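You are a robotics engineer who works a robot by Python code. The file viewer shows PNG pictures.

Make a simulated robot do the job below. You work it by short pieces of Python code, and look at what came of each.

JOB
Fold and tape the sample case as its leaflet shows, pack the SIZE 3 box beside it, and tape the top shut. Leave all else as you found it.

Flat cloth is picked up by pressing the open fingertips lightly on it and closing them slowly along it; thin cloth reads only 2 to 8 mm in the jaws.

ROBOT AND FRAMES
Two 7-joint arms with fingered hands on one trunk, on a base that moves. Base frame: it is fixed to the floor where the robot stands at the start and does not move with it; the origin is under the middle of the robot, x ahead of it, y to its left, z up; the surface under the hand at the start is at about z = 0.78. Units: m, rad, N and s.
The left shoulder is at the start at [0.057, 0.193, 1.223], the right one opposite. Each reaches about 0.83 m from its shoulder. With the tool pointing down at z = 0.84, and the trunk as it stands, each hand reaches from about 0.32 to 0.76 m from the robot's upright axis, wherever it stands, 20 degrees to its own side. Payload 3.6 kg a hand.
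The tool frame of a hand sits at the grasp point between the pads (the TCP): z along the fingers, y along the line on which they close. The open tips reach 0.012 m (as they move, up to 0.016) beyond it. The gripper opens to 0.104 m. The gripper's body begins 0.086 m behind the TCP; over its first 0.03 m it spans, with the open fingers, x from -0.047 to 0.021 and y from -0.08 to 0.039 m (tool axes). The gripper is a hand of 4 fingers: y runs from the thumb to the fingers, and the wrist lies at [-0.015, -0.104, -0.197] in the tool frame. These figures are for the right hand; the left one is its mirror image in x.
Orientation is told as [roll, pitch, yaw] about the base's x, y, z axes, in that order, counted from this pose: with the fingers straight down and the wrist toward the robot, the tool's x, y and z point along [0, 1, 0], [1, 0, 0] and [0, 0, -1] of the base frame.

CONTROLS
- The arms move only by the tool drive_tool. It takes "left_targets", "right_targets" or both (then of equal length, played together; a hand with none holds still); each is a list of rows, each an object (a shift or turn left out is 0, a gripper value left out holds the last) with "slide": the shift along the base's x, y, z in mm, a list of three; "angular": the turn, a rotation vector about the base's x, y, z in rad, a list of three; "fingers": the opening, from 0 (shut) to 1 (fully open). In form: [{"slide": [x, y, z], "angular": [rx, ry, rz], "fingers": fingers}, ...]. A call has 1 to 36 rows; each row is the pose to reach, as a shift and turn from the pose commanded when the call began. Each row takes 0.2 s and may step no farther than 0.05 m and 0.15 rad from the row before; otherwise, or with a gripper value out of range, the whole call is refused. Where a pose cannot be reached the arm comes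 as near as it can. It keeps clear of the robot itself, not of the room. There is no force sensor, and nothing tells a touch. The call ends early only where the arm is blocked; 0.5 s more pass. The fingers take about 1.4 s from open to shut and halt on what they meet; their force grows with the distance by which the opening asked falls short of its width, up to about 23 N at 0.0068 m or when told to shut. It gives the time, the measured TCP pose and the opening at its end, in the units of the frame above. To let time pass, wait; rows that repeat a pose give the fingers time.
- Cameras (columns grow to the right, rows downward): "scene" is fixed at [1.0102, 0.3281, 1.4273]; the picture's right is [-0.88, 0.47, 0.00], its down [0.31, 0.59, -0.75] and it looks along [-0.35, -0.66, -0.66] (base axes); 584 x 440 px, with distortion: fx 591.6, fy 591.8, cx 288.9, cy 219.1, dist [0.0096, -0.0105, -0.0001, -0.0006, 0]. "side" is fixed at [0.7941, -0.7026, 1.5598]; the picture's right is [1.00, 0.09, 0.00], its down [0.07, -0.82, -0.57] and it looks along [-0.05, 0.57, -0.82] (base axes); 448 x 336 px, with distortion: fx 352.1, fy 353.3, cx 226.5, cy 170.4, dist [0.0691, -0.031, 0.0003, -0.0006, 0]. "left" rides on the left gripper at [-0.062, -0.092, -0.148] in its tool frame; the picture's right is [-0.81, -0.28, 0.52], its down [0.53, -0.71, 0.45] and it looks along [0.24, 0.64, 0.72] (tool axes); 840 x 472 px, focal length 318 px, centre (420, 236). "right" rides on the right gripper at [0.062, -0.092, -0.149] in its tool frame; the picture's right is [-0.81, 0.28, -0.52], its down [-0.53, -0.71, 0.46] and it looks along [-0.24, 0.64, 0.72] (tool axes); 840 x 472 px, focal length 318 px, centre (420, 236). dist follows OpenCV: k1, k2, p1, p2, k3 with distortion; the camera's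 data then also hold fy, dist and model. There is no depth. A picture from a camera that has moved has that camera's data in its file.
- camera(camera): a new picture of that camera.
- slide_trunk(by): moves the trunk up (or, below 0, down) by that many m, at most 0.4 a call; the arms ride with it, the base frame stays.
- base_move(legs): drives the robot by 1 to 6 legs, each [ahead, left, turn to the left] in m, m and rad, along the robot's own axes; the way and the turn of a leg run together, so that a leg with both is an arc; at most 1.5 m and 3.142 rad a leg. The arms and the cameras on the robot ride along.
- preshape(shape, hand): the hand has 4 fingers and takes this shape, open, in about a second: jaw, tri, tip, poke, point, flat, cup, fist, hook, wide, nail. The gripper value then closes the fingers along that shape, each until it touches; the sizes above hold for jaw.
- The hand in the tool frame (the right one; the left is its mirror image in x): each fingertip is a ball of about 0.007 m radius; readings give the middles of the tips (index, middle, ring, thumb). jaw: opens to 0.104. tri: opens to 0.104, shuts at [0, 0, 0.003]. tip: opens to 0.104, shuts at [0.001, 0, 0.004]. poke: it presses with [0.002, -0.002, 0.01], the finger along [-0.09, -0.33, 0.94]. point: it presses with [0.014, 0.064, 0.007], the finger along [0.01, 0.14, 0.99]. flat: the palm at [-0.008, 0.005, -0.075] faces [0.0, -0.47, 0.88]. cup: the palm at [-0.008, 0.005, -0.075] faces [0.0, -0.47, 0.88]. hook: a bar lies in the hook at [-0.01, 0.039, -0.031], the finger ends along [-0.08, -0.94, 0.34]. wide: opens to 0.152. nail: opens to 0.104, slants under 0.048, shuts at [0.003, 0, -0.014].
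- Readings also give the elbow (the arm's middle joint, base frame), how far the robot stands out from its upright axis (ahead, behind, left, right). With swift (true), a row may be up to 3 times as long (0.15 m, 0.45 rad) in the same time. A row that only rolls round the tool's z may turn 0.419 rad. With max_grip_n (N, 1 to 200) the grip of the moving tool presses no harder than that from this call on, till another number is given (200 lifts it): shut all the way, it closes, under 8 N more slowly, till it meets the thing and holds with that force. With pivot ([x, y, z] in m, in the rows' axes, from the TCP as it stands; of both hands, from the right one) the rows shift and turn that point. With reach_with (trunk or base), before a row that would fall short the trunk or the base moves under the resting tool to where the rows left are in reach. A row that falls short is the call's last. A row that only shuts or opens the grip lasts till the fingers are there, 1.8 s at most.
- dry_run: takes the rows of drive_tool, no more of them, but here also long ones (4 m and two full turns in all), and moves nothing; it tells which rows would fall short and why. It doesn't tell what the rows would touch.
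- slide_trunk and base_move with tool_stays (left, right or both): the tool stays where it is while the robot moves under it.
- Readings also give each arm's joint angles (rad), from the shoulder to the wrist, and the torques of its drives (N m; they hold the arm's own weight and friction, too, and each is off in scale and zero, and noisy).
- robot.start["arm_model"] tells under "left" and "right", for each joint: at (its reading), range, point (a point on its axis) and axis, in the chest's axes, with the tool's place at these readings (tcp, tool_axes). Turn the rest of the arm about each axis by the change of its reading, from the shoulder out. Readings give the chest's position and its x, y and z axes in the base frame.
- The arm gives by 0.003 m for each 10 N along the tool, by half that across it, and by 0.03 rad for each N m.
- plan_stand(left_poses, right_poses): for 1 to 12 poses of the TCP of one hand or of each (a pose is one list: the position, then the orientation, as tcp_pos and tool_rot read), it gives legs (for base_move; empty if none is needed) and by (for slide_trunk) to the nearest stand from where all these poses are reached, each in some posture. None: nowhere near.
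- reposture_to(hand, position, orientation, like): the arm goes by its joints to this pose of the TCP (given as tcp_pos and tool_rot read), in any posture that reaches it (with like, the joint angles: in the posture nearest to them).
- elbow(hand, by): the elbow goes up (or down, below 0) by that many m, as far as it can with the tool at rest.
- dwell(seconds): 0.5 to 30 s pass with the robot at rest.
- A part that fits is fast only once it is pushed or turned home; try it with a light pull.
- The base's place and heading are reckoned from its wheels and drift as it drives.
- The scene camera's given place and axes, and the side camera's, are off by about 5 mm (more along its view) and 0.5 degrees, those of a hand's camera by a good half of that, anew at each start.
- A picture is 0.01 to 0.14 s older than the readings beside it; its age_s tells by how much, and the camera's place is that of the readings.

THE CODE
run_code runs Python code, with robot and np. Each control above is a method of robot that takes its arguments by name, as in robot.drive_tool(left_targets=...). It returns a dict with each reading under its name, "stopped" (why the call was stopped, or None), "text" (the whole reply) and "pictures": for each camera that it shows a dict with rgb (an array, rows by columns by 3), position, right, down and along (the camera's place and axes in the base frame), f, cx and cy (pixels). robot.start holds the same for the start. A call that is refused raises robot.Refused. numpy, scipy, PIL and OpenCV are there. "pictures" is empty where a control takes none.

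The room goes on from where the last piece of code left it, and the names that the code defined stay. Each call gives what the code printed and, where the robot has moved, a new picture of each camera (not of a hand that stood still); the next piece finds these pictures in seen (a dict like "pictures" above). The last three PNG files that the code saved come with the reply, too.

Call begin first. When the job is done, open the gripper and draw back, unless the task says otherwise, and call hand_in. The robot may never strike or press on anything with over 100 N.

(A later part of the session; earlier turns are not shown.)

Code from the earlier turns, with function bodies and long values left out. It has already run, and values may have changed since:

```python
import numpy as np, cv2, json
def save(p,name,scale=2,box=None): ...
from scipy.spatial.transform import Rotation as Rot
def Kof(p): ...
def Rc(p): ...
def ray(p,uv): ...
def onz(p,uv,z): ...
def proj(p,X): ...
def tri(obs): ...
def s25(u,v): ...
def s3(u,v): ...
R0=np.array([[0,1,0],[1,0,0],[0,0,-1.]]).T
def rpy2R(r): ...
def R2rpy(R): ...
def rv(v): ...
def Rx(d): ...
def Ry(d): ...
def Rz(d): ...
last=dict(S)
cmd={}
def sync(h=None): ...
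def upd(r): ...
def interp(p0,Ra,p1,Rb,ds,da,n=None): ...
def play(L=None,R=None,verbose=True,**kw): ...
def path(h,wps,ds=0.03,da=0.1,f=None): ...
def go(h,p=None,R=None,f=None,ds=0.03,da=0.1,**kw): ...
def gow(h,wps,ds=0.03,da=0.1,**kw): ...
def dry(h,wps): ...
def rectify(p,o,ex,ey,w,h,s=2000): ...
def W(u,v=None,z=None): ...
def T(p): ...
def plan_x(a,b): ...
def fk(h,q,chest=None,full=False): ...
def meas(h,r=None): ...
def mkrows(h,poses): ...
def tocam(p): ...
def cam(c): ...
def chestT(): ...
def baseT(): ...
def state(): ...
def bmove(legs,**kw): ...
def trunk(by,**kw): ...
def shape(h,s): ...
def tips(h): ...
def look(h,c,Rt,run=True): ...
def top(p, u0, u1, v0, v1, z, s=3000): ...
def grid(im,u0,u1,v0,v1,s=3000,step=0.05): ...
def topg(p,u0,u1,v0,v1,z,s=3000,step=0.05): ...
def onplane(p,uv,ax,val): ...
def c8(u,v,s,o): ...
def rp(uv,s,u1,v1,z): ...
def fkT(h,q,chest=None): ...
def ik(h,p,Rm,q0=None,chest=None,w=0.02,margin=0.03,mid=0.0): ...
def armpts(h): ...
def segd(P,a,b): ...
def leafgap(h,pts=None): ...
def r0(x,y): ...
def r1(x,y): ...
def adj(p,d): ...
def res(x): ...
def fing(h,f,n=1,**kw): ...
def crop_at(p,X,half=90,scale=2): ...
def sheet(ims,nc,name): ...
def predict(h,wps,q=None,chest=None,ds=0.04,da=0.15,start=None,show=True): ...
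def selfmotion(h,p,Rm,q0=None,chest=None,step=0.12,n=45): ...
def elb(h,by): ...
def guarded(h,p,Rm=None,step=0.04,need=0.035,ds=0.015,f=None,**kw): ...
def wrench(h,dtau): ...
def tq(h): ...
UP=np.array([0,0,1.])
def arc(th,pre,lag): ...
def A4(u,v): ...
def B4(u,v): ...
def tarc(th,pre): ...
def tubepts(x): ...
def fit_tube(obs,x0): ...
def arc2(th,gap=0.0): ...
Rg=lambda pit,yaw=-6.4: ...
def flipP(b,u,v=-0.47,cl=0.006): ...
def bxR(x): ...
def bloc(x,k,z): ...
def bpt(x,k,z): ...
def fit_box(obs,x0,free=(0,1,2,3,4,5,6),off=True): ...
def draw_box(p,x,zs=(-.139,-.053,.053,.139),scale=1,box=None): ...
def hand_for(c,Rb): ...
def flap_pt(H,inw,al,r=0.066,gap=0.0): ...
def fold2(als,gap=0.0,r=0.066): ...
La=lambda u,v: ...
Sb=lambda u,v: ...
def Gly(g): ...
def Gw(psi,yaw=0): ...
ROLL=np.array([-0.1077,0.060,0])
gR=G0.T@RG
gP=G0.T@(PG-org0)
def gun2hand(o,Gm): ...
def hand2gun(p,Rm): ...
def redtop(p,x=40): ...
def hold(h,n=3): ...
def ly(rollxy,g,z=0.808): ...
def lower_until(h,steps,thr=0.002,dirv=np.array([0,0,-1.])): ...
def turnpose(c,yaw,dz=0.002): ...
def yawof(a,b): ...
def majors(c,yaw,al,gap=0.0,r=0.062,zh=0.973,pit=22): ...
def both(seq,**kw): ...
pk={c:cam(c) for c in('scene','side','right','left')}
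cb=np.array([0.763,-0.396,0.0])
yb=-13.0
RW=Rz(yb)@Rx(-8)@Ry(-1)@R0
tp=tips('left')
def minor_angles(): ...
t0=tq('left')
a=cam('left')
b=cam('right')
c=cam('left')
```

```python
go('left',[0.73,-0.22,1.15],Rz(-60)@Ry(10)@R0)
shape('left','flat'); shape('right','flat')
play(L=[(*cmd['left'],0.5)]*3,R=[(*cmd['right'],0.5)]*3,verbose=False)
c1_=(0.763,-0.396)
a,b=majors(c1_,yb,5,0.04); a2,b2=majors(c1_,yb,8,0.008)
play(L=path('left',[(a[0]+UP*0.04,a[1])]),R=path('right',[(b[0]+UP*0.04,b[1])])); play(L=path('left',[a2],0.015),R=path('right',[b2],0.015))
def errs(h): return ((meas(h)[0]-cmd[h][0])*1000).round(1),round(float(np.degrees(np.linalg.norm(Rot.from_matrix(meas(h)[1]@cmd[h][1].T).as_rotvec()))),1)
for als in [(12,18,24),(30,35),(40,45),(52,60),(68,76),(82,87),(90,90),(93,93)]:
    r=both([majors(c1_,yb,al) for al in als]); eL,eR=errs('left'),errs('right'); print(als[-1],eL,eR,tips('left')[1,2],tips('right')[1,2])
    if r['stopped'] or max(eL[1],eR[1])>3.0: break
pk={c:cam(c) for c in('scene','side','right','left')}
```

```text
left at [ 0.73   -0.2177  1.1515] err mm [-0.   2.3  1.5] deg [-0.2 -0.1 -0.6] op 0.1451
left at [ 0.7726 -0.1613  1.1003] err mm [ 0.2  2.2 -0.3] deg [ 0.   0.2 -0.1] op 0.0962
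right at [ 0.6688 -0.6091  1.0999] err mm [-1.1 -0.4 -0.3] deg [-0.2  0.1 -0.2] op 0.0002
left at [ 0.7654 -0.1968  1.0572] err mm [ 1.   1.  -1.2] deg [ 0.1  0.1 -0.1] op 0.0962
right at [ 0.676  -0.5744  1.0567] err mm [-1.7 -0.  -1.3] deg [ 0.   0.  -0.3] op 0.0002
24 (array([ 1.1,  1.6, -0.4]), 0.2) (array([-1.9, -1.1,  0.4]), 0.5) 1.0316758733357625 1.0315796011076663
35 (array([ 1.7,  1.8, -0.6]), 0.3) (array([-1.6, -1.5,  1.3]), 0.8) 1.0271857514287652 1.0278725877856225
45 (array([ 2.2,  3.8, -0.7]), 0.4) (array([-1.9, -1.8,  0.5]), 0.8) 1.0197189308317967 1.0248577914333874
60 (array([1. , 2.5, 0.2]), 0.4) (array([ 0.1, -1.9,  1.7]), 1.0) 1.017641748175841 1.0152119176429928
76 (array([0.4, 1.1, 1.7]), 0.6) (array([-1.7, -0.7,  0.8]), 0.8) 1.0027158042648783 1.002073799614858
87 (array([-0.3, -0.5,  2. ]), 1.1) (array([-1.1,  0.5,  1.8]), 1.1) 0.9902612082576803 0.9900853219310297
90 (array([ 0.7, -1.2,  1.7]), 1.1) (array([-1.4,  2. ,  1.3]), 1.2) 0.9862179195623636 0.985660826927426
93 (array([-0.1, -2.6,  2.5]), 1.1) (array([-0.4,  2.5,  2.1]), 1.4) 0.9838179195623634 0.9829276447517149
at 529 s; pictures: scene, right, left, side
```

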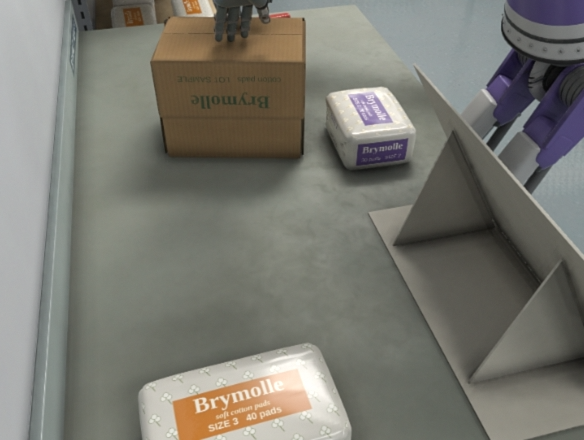

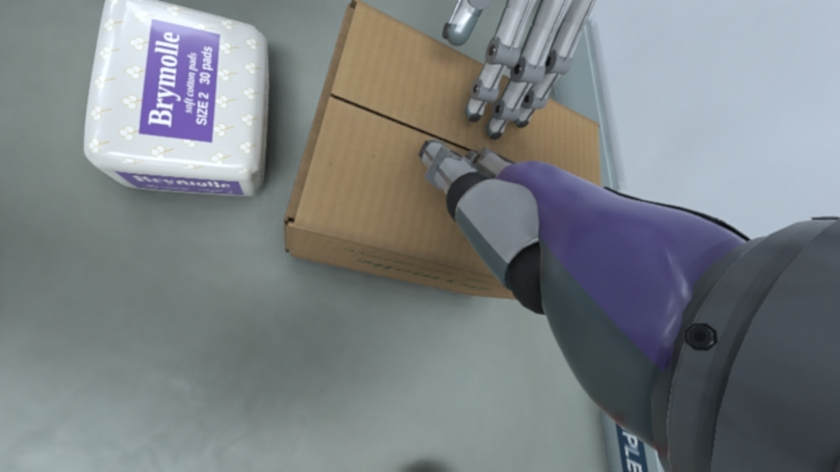

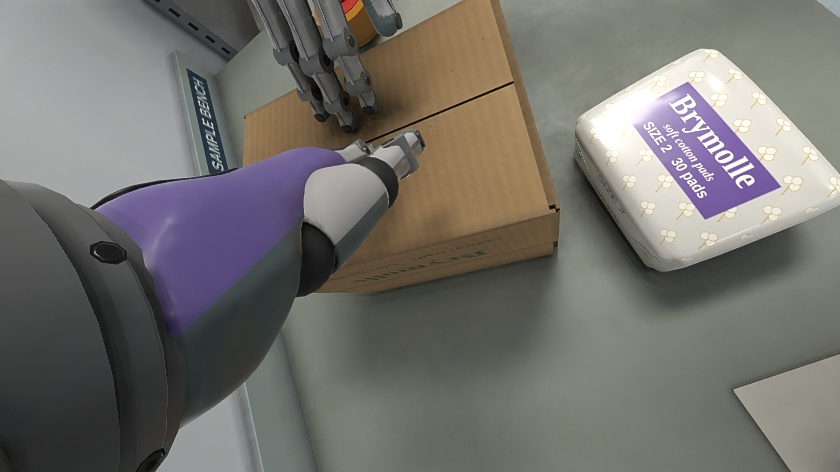

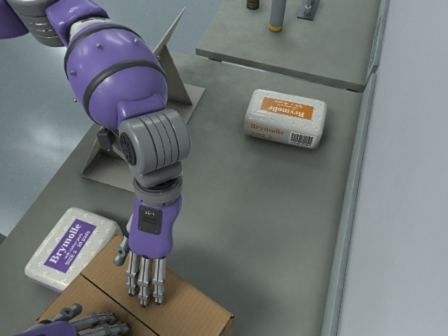

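```python
for al in(96,99):
    both([majors(c1_,yb,al)]*3); print(al,errs('left'),errs('right'),tips('left')[1],tips('right')[1])
pk={c:cam(c) for c in('scene','side','right','left')}
sheet([topg(pk[c],0.60,0.93,-0.53,-0.25,0.975,2000,0.02) for c in('right','left','scene')],3,'a.png')
both([majors(c1_,yb,al) for al in (92,84,76,68,60,52,44)]+[majors(c1_,yb,44,0.02)])
pk2={c:cam(c) for c in('scene','side','right','left')}
```

```text
96 (array([ 0.8, -1.5,  2.1]), 1.1) (array([-0.5,  2.6,  2.6]), 1.2) [ 0.7682 -0.3732  0.9807] [ 0.7571 -0.418   0.9799]
99 (array([ 0.4, -1.3,  3.9]), 1.5) (array([-0.7,  2. ,  3.3]), 1.5) [ 0.7689 -0.3744  0.979 ] [ 0.7577 -0.4182  0.9773]
at 533 s; pictures: scene, right, left, side, a.png
```

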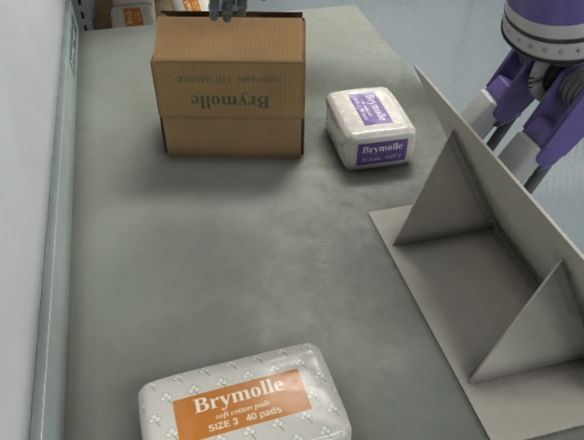

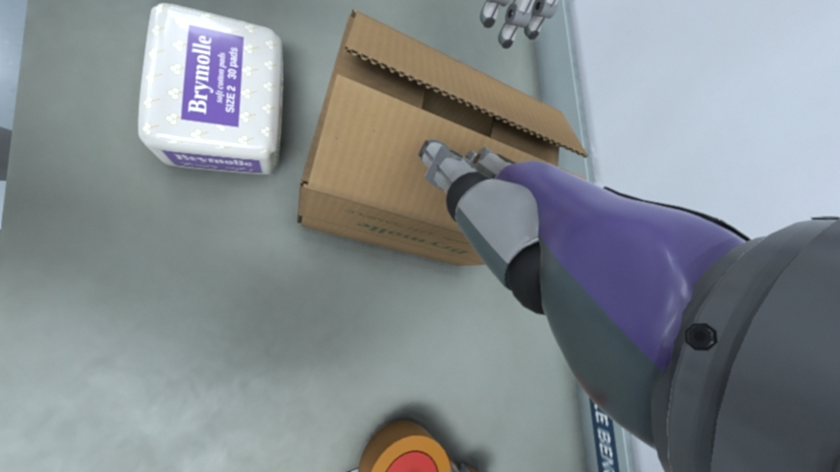

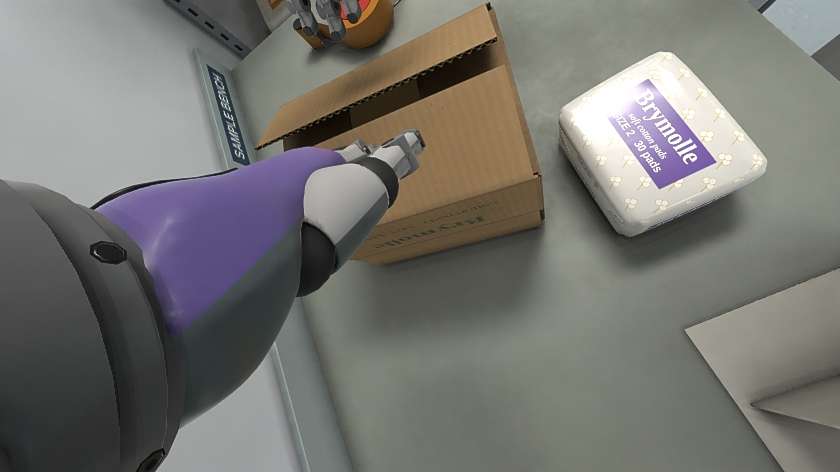

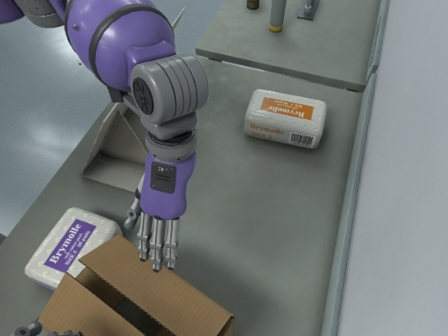

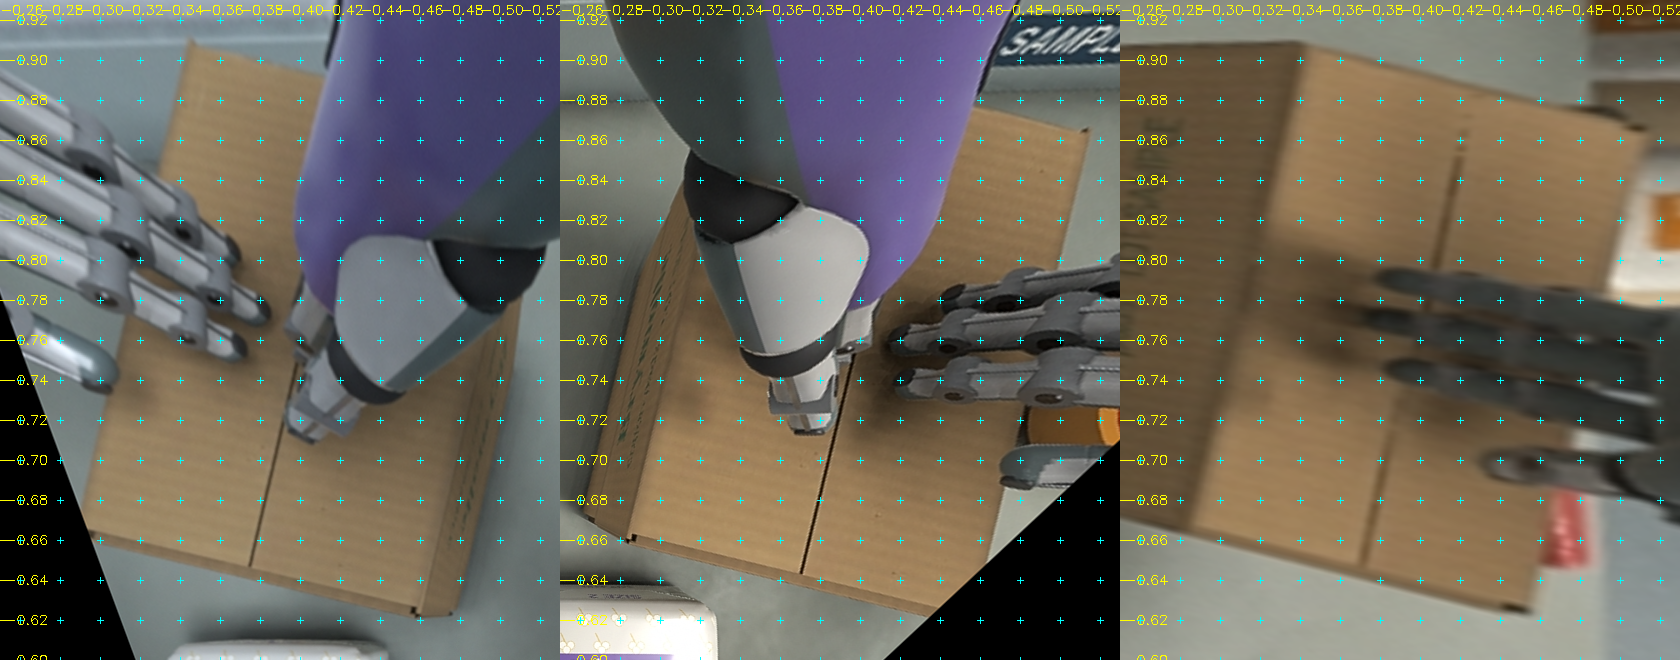

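```python
play(L=path('left',[([0.72,-0.22,1.14],Rz(-60)@Ry(5)@R0)]),R=path('right',[([0.68,-0.64,1.12],Rz(60)@Ry(5)@R0)]))
shape('left','jaw'); shape('right','wide')
trunk(-0.022); bmove([[0.03,-0.02,0]]); state()
RG=Rz(69)@R0
go('right',[0.745,-0.773,0.93],RG,f=0.95)
pk={c:cam(c) for c in('scene','side','right','left')}
sheet([topg(pk[c],0.53,0.89,-0.88,-0.68,0.835,2500,0.02) for c in('right','left')],2,'a.png')
```

```text
left at [ 0.7206 -0.2183  1.1378] err mm [ 0.6  1.7 -2.2] deg [ 0.2 -0.3 -0.3] op 0.0962
right at [ 0.68   -0.6415  1.1208] err mm [ 0.  -1.5  0.8] deg [ 0.1 -0.1 -0.1] op 0.0961
left [ 0.7497 -0.238   1.1184] [  0.2   4.8 -60.4] op 0.101 jaw q [ 1.74  0.83 -0.86  1.57  1.61 -1.57 -0.36] el [ 0.5  -0.03  1.18]
right [ 0.7095 -0.6585  1.0989] [-0.   4.9 59.9] op 0.1519 wide q [ 1.52  0.93 -0.66  1.77  1.58 -1.61 -0.32] el [ 0.47 -0.87  1.15]
t 539.2 base [ 0.2194 -0.4404  0.0046] chest [ 0.2574 -0.4381  1.2277] bow 23.3 trunk [-0.449, 0.087]
right at [ 0.7434 -0.7742  0.9284] err mm [-1.6 -1.2 -1.6] deg [-0.1  0.5  0. ] op 0.1441
at 541 s; pictures: scene, right, left, side, a.png
```

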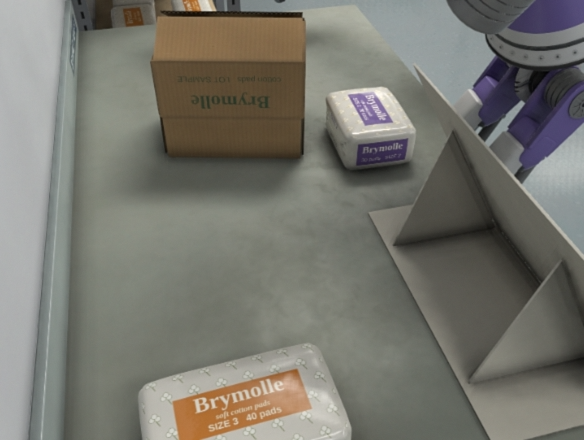

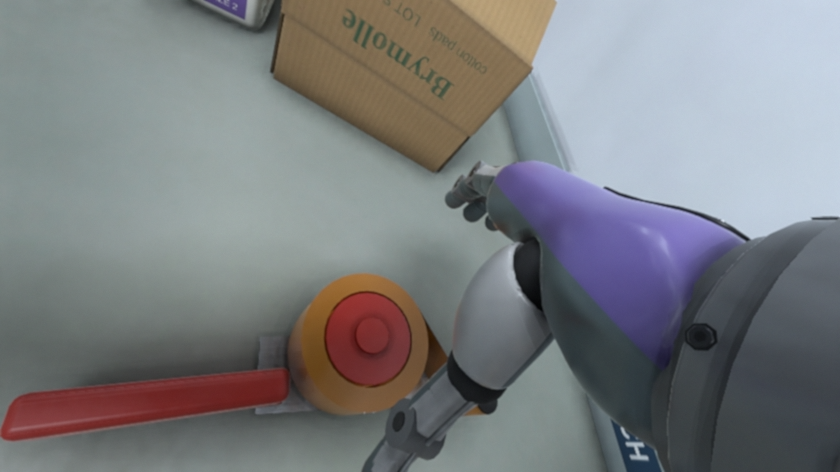

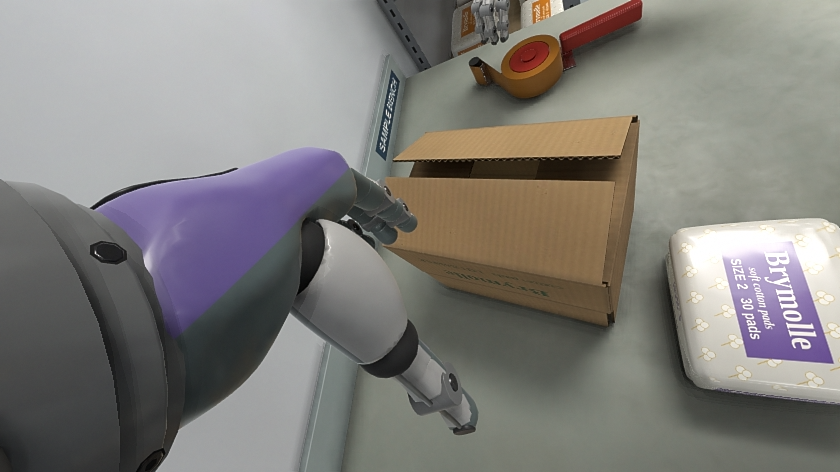

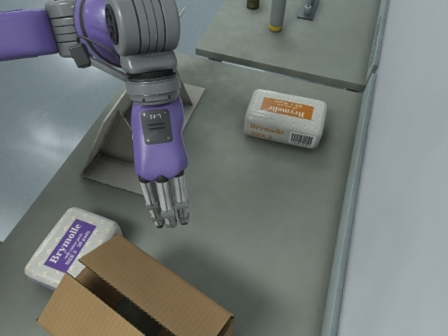

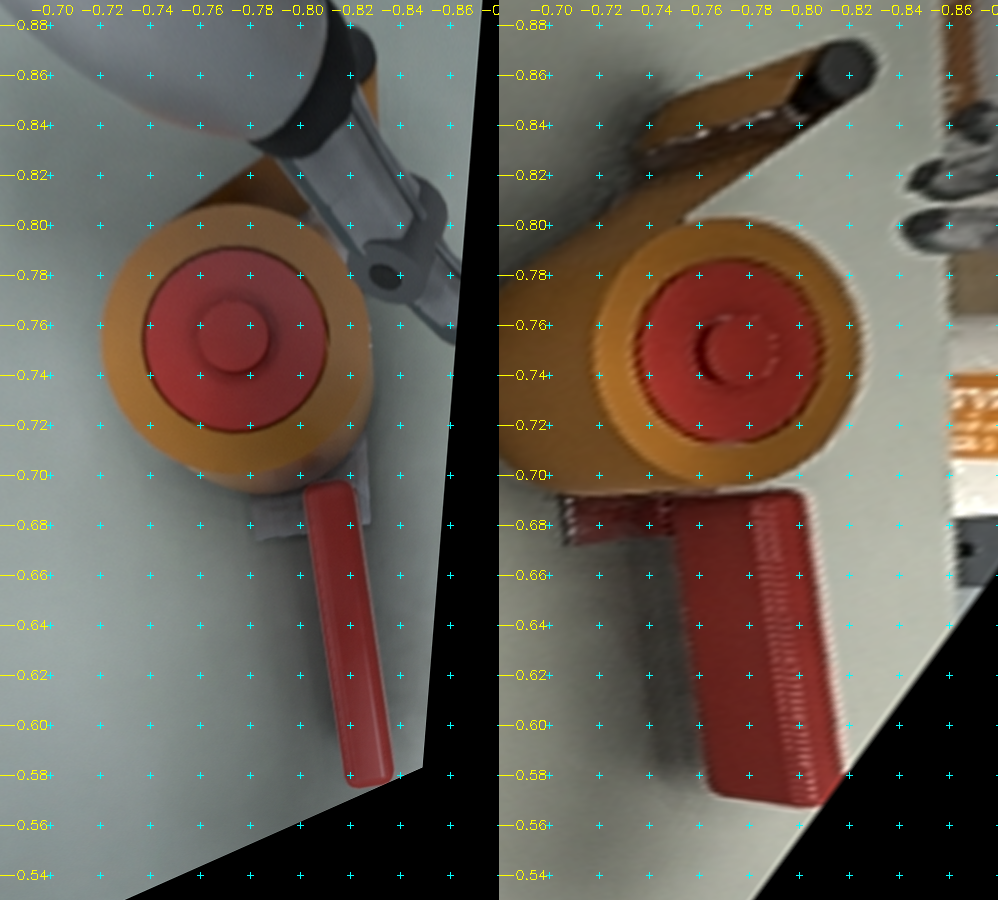

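```python
def grab_gun(rollxy,gam):
    global gR,gP
    RG=Rz(gam+60)@R0; PG=np.array([*rollxy,0.805])+RG[:,0]*0.005
    go('right',PG+[0,0,0.07],RG,f=0.95); go('right',PG,RG,ds=0.012)
    fing('right',0.8); fing('right',0); fing('right',0); print(last['right_opening'],np.array(last['right_fingertips']))
    G0=Gly(gam); org0=np.array([*rollxy,0.808])-G0@ROLL; gR=G0.T@RG; gP=G0.T@(PG-org0)
    go('right',PG+[0,0,0.03],RG,ds=0.008); go('right',PG+[-0.02,0.0,0.15],RG,ds=0.02)
elb('left',0.1)
grab_gun((0.752,-0.773),7.0)
wp=[gun2hand([0.80,-0.64,0.92],Gw(40,yb)),gun2hand([0.80,-0.57,1.02],Gw(10,yb))]
r=dry('right',wp); gow('right',wp,ds=0.02,da=0.08); hold('right',5); state()
pk={c:cam(c) for c in('scene','side','right','left')}
```

```text
right at [ 0.7468 -0.771   0.8727] err mm [-0.6  0.  -2.3] deg [-0.2  0.1  0.1] op 0.1441
right at [ 0.7472 -0.7719  0.8043] err mm [-0.2 -0.8 -0.7] deg [-0.1 -0.   0.2] op 0.1441
0.1193 [[ 0.0062  0.0653 -0.0028]
 [-0.0112  0.0628  0.0003]
 [-0.0272  0.0625 -0.0021]
 [-0.0001 -0.0566  0.0005]]
right at [ 0.7469 -0.7708  0.8352] err mm [-0.5  0.3  0.2] deg [-0.2  0.   0.1] op 0.1022
right at [ 0.7275 -0.7714  0.9548] err mm [ 0.1 -0.4 -0.2] deg [-0.2 -0.1  0.1] op 0.1016
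every row is in reach
right at [ 0.842 -0.577  1.139] err mm [ 0.3 -0.5 -2.2] deg [0.1 0.1 0.1] op 0.1017
left [ 0.751  -0.2388  1.1175] [  0.1   4.8 -60.4] op 0.101 jaw q [ 2.3   0.94 -1.7   1.57  2.   -1.19 -0.45] el [ 0.47 -0.01  1.28]
right [ 0.8422 -0.5766  1.1392] [ 90.1  20.  -13. ] op 0.1016 wide q [ 1.85  1.08 -1.58  1.71  2.28 -0.13  1.05] el [ 0.45 -0.89  1.2 ]
t 558.6 base [ 0.2195 -0.4405  0.0046] chest [ 0.258  -0.4382  1.2272] bow 23.4 trunk [-0.449, 0.087]
at 559 s; pictures: scene, right, side
```

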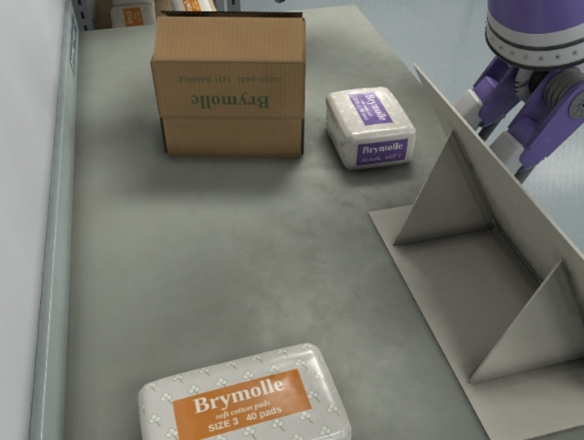

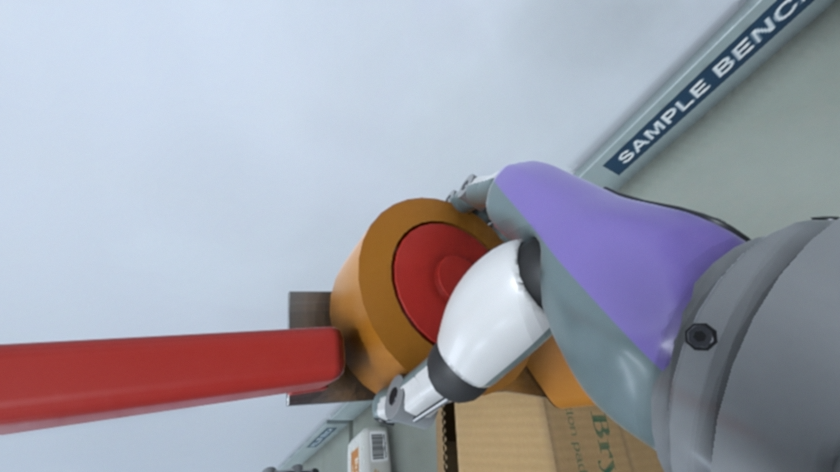

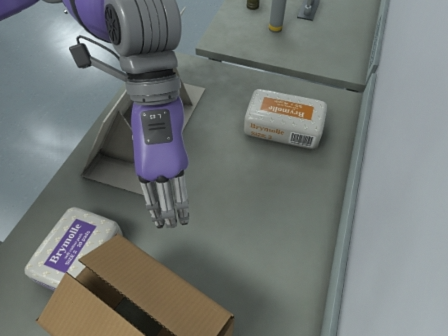

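```python
def circ(c,r,h,n=32): t=np.linspace(0,2*np.pi,n+1); return np.c_[c[0]+r*np.cos(t),c[1]+r*np.sin(t),np.full(n+1,h)]
GUNW=[circ((0,0),.012,.026),circ((0,0),.012,-.026),circ(ROLL,.055,.026),circ(ROLL,.055,-.022),np.array([[-.013,.027,.026],[-.013,.027,-.026]])]
for h_ in(.017,-.017): GUNW.append(np.array([[-.167,.026,h_],[-.292,.026,h_],[-.292,.048,h_],[-.167,.048,h_],[-.167,.026,h_]]))
def overlay(p,lines,scale=2,box=None,col=(0,255,255)):
    im=p['rgb']; o=np.zeros(2)
    if box: im=im[box[1]:box[3],box[0]:box[2]]; o=np.array(box[:2])
    im=cv2.resize(im,None,fx=scale,fy=scale,interpolation=cv2.INTER_CUBIC)
    for P in lines:
        P=np.vstack([np.linspace(a,b,4) for a,b in zip(P[:-1],P[1:])]); P=P[((P-p['position'])@p['along'])>0.02]
        if len(P)>1: cv2.polylines(im,[(((proj(p,P)-o+.5)*scale-.5).clip(-9000,9000)*16).astype(np.int32)],False,col,1,cv2.LINE_AA,4)
    return im
def gunlines(pose=None):
    o,Gm=hand2gun(*(pose or meas('right'))); return [o+P@Gm.T for P in GUNW]
cb=np.array([0.7645,-0.399,0]); yb=-12.7; ZT=0.975
def BX(s,t,z): return cb+Rz(yb)@np.array([s,t,0.])+[0,0,z]
def boxlines(zb=0.867):
    L_=[np.array([BX(s,t,z) for s,t in[(.128,.09),(-.128,.09),(-.128,-.09),(.128,-.09),(.128,.09)]]) for z in(ZT,zb)]
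    return L_+[np.array([BX(-.128,0,zb),BX(-.128,0,ZT),BX(.128,0,ZT),BX(.128,0,zb)])]
RH=Rz(yb-90)@R0
predict('left',[(BX(0.03,0.03,1.07),RH),(BX(0.03,0,0.985),RH)])
guarded('left',BX(0.02,0.06,1.08),RH,f=0.4); hold('left')
pl=cam('left'); gl=[(pl,meas('right'))]
save(overlay(pl,gunlines()+boxlines(),2),'a.png',1)
```

```text
left [ 0.8004 -0.3763  1.07  ] err 0.000 q [ 2.07  0.38 -1.57  0.91  2.23 -1.45 -1.28] el [ 0.58 -0.16  1.25] wr [ 0.84 -0.28  1.27] leaf [0.138 0.145 0.209 0.234]
left [ 0.7938 -0.4056  0.985 ] err 0.000 q [ 1.93  0.35 -1.61  0.95  2.19 -1.28 -1.3 ] el [ 0.58 -0.17  1.2 ] wr [ 0.83 -0.31  1.18] leaf [0.102 0.107 0.301 0.253]
left at [ 0.798  -0.3451  1.0792] gap [0.135 0.141 0.282 0.269] q [ 2.03  0.44 -1.52  0.92  2.19 -1.5  -1.3 ]
at 564 s; pictures: scene, left, side, a.png
```

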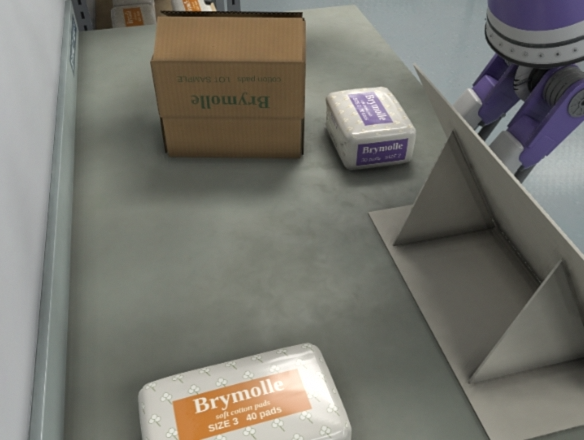

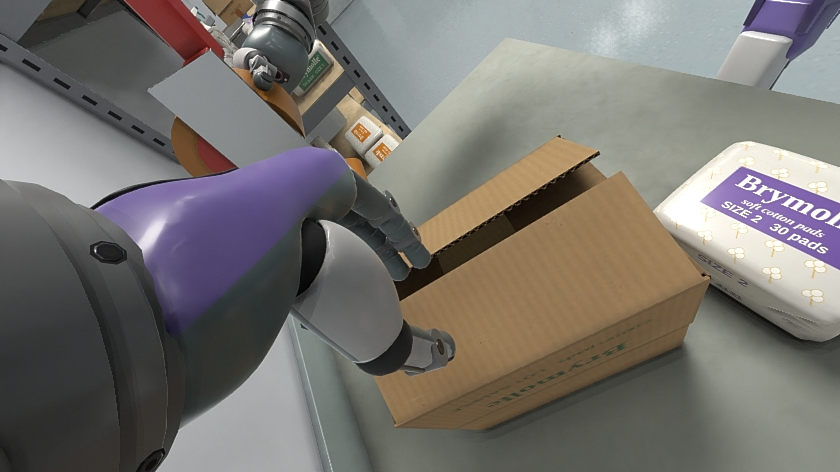

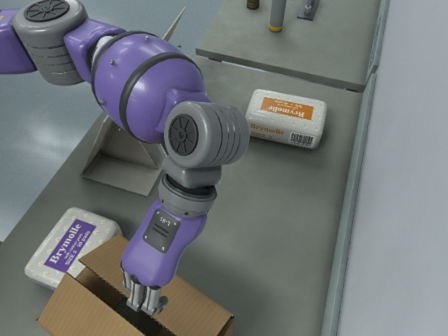

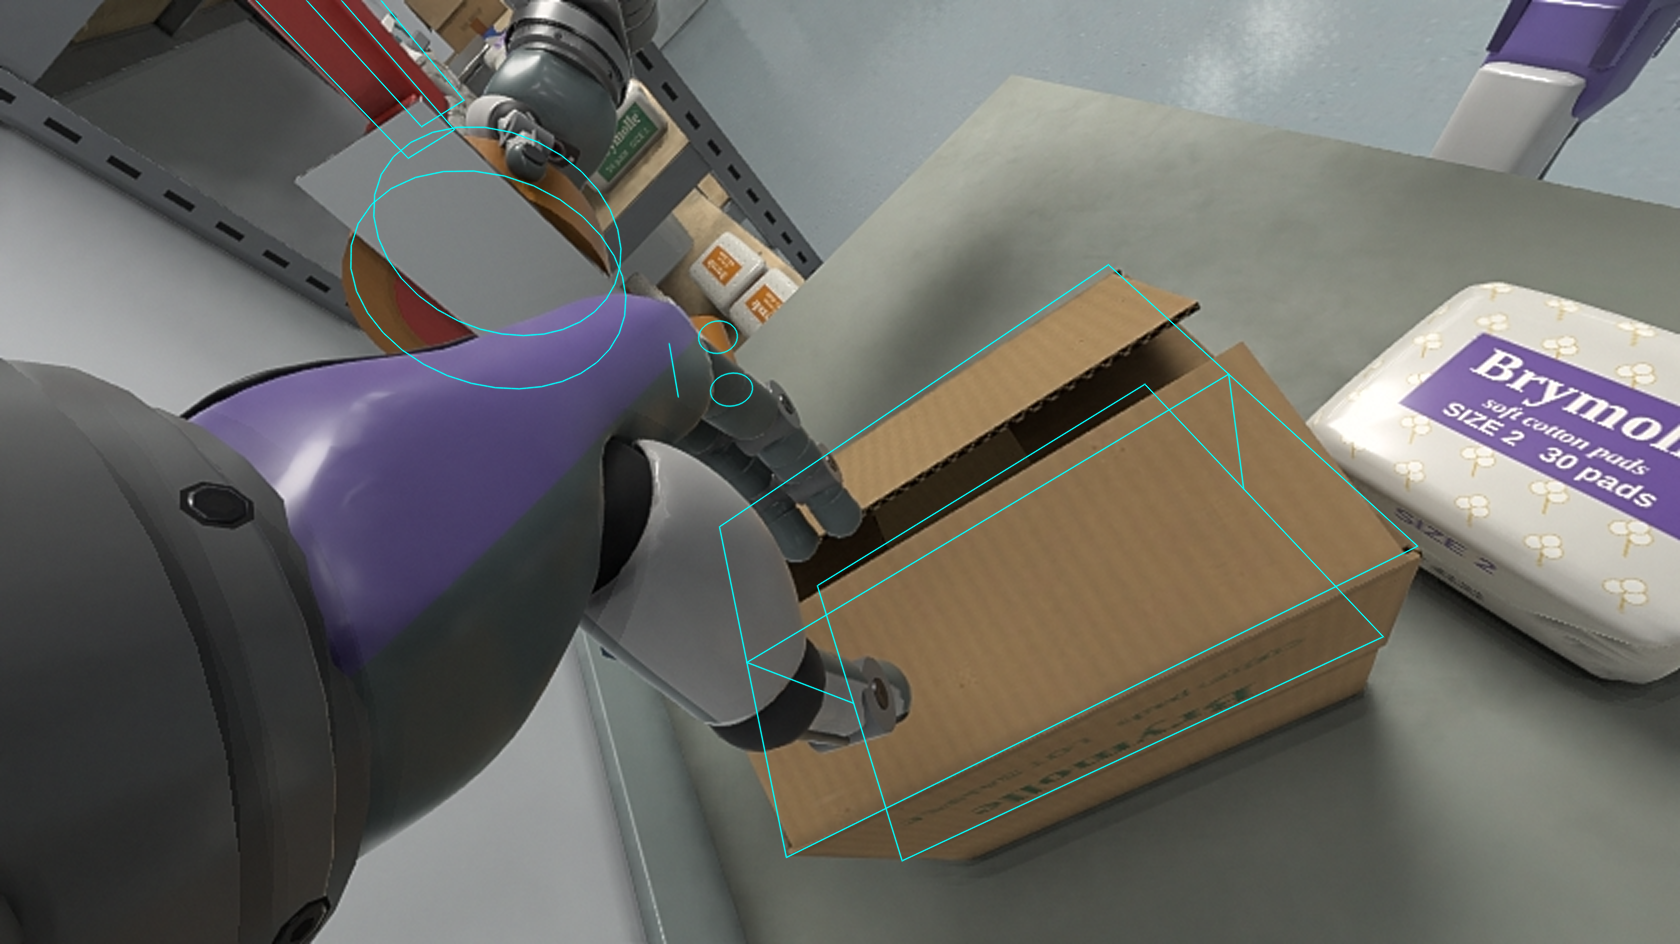

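```python
guarded('left',[0.82,-0.33,1.07],Rz(-55)@Ry(-10)@R0,f=0.4); hold('left')
gl=[(cam('left'),meas('right'))]
gow('right',[gun2hand([0.76,-0.57,1.0],Gw(55,yb))],ds=0.02,da=0.08); hold('right',8)
gl.append((cam('left'),meas('right')))
guarded('left',[0.72,-0.33,1.08],Rz(-45)@Ry(-20)@R0,f=0.4); hold('left')
gl.append((cam('left'),meas('right')))
def gun_crop(p,hp,half=60,scale=4.5):
    o,Gm=hand2gun(*hp); u,v=proj(p,o+Gm@np.array([-0.02,0.01,0]))[0].astype(int); box=(max(0,u-half),max(0,v-half),max(0,u-half)+2*half,max(0,v-half)+2*half)
    return overlay(p,gunlines(hp),scale,box),box
cr=[gun_crop(*g) for g in gl]; print([c[1] for c in cr]); sheet([c[0] for c in cr],3,'a.png')
```

```text
left at [ 0.8207 -0.3321  1.0682] gap [0.145 0.144 0.243 0.232] q [ 2.07  0.78 -1.67  1.48  1.93 -0.77 -0.39]
right at [ 0.7045 -0.5558  1.1139] err mm [-1.6 -1.  -1.6] deg [-0.1 -0.2 -0.2] op 0.1017
left at [ 0.7216 -0.3299  1.0785] gap [0.178 0.132 0.155 0.176] q [ 2.21  1.12 -1.83  2.13  1.28 -0.52  0.42]
[(np.int64(467), np.int64(24), np.int64(587), np.int64(144)), (np.int64(536), np.int64(23), np.int64(656), np.int64(143)), (np.int64(491), np.int64(81), np.int64(611), np.int64(201))]
at 577 s; pictures: scene, right, left, side, a.png
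```

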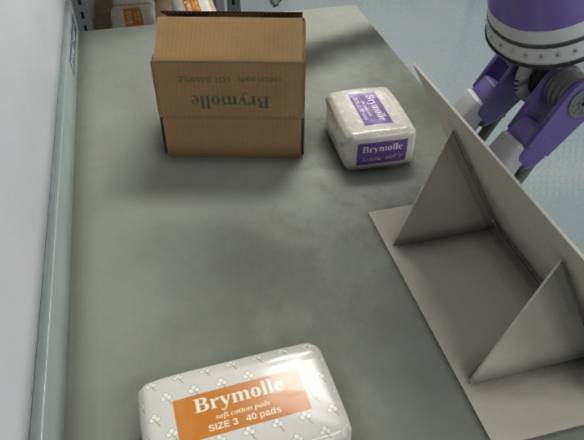

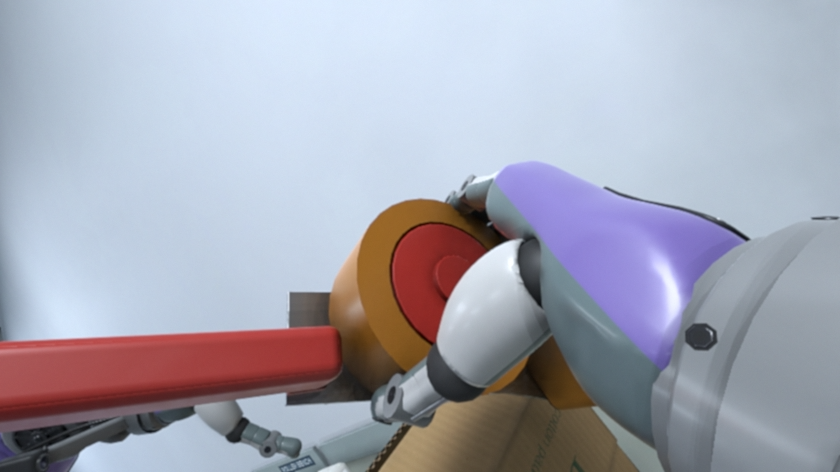

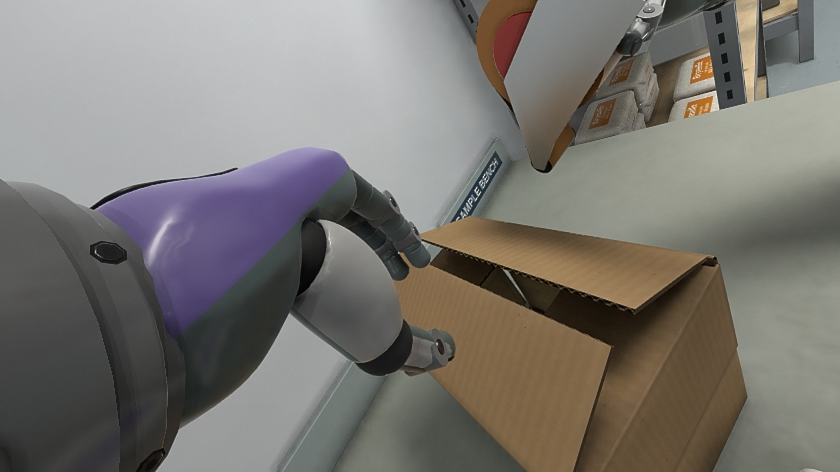

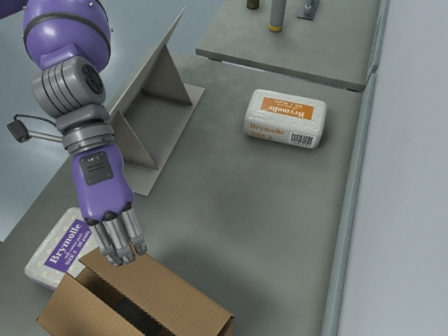

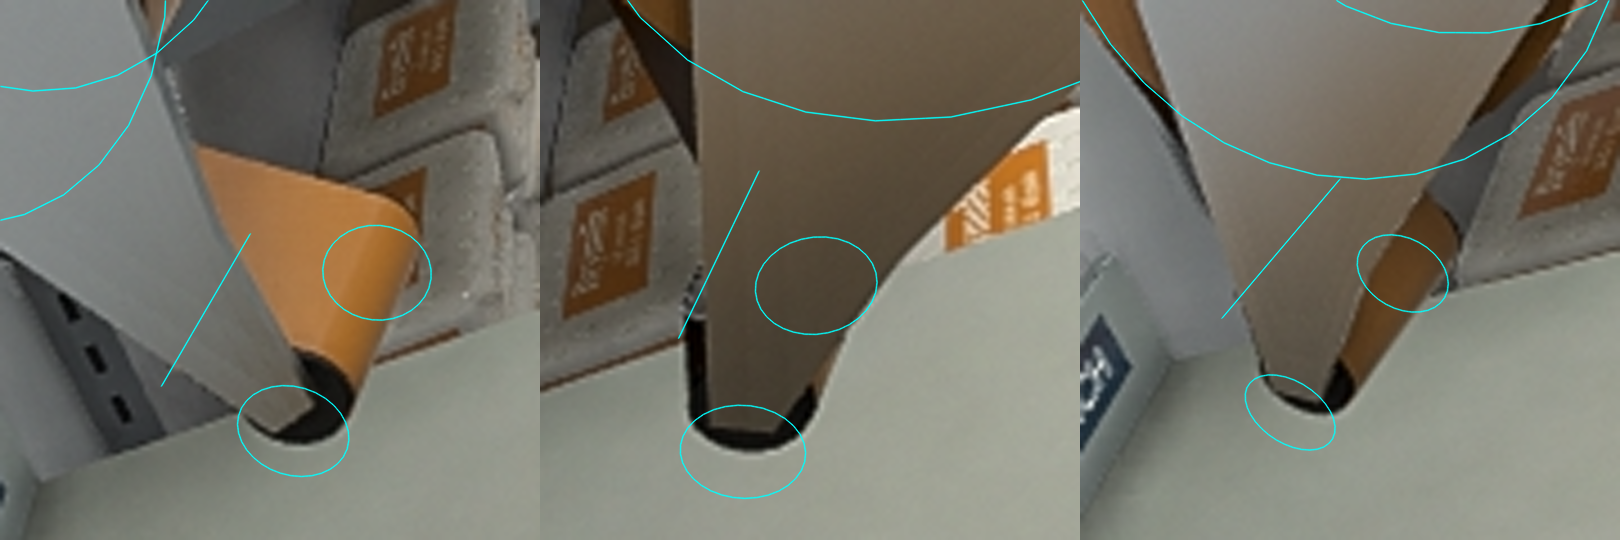

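```python
def ingun(p,hp):
    o,Gm=hand2gun(*hp); q=dict(p); q['position']=Gm.T@(p['position']-o)
    for k in('right','down','along'): q[k]=Gm.T@p[k]
    return q
obs=[(ingun(*gl[0]),c8(299,397,4.5,cr[0][1])),(ingun(*gl[1]),c8(211,402,4.5,cr[1][1])),(ingun(*gl[2]),c8(230,375,4.5,cr[2][1]))]
print(tri(obs))
guarded('left',[0.72,-0.20,1.12],Rz(-50)@Ry(0)@R0,f=0.4)
gow('right',[gun2hand([0.78,-0.55,1.05],Gw(30,yb)),gun2hand(BX(0.06,0.0,1.045),Gw(30,yb))],ds=0.02,da=0.08); hold('right',8)
g2=[(cam(c),meas('right')) for c in('left','scene','side')]
cr2=[gun_crop(*g,half=h_,scale=270/h_) for g,h_ in zip(g2,(60,40,40))]; print([c[1] for c in cr2]); sheet([c[0] for c in cr2],3,'a.png')
```

```text
(array([-0.0003,  0.0024, -0.0142]), [0.0007, 0.0008, 0.0006])
left at [ 0.7212 -0.2012  1.1185] gap [0.206 0.19  0.149 0.205] q [ 2.33  1.16 -1.77  1.78  1.93 -1.06 -0.3 ]
right at [ 0.8222 -0.4079  1.1722] err mm [ 0.4  0.9 -1.1] deg [-0.3  0.   0.2] op 0.101
[(np.int64(372), np.int64(57), np.int64(492), np.int64(177)), (np.int64(153), 0, np.int64(233), 80), (np.int64(120), np.int64(280), np.int64(200), np.int64(360))]
Traceback (most recent call last):
  File "code87", line 11, in <module>
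    cr2=[gun_crop(*g,half=h_,scale=270/h_) for g,h_ in zip(g2,(60,40,40))]; print([c[1] for c in cr2]); sheet([c[0] for c in cr2],3,'a.png')
                                                                                                        ~~~~~^^^^^^^^^^^^^^^^^^^^^^^^^^^^^^^
  File "code22", line 10, in sheet
    for i,im in enumerate(ims): out[i//nc*h:i//nc*h+h,i%nc*w:i%nc*w+w]=im
                                ~~~^^^^^^^^^^^^^^^^^^^^^^^^^^^^^^^^^^^
ValueError: could not broadcast input array from shape (378,540,3) into shape (540,540,3)
at 586 s; pictures: scene, right, left, side
```

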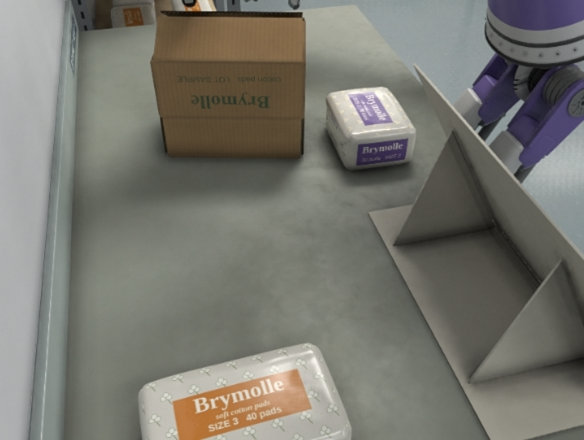

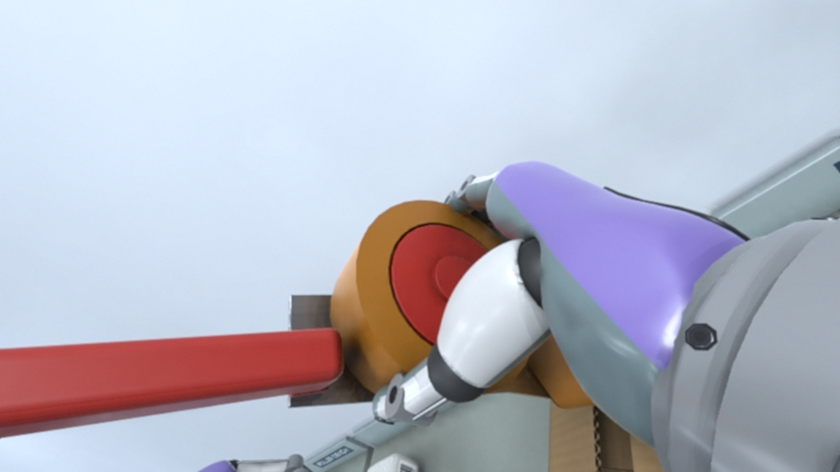

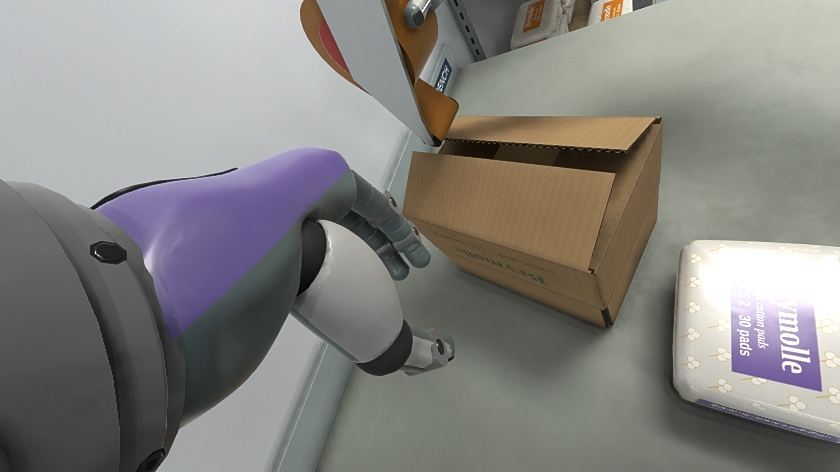

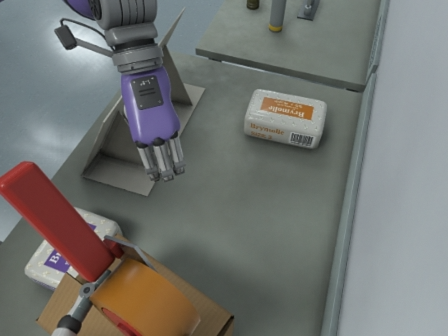

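```python
hp=g2[0][1]
save(overlay(g2[0][0],gunlines(hp),4,(285,0,505,180)),'a.png',1)
save(overlay(g2[2][0],gunlines(hp)+boxlines(),5,(0,150,250,336)),'b.png',1)
rr_=cam('right'); save(overlay(rr_,gunlines(hp),2,(0,150,640,472)),'c.png',1)
```

```text
at 586 s; pictures: a.png, b.png, c.png
```

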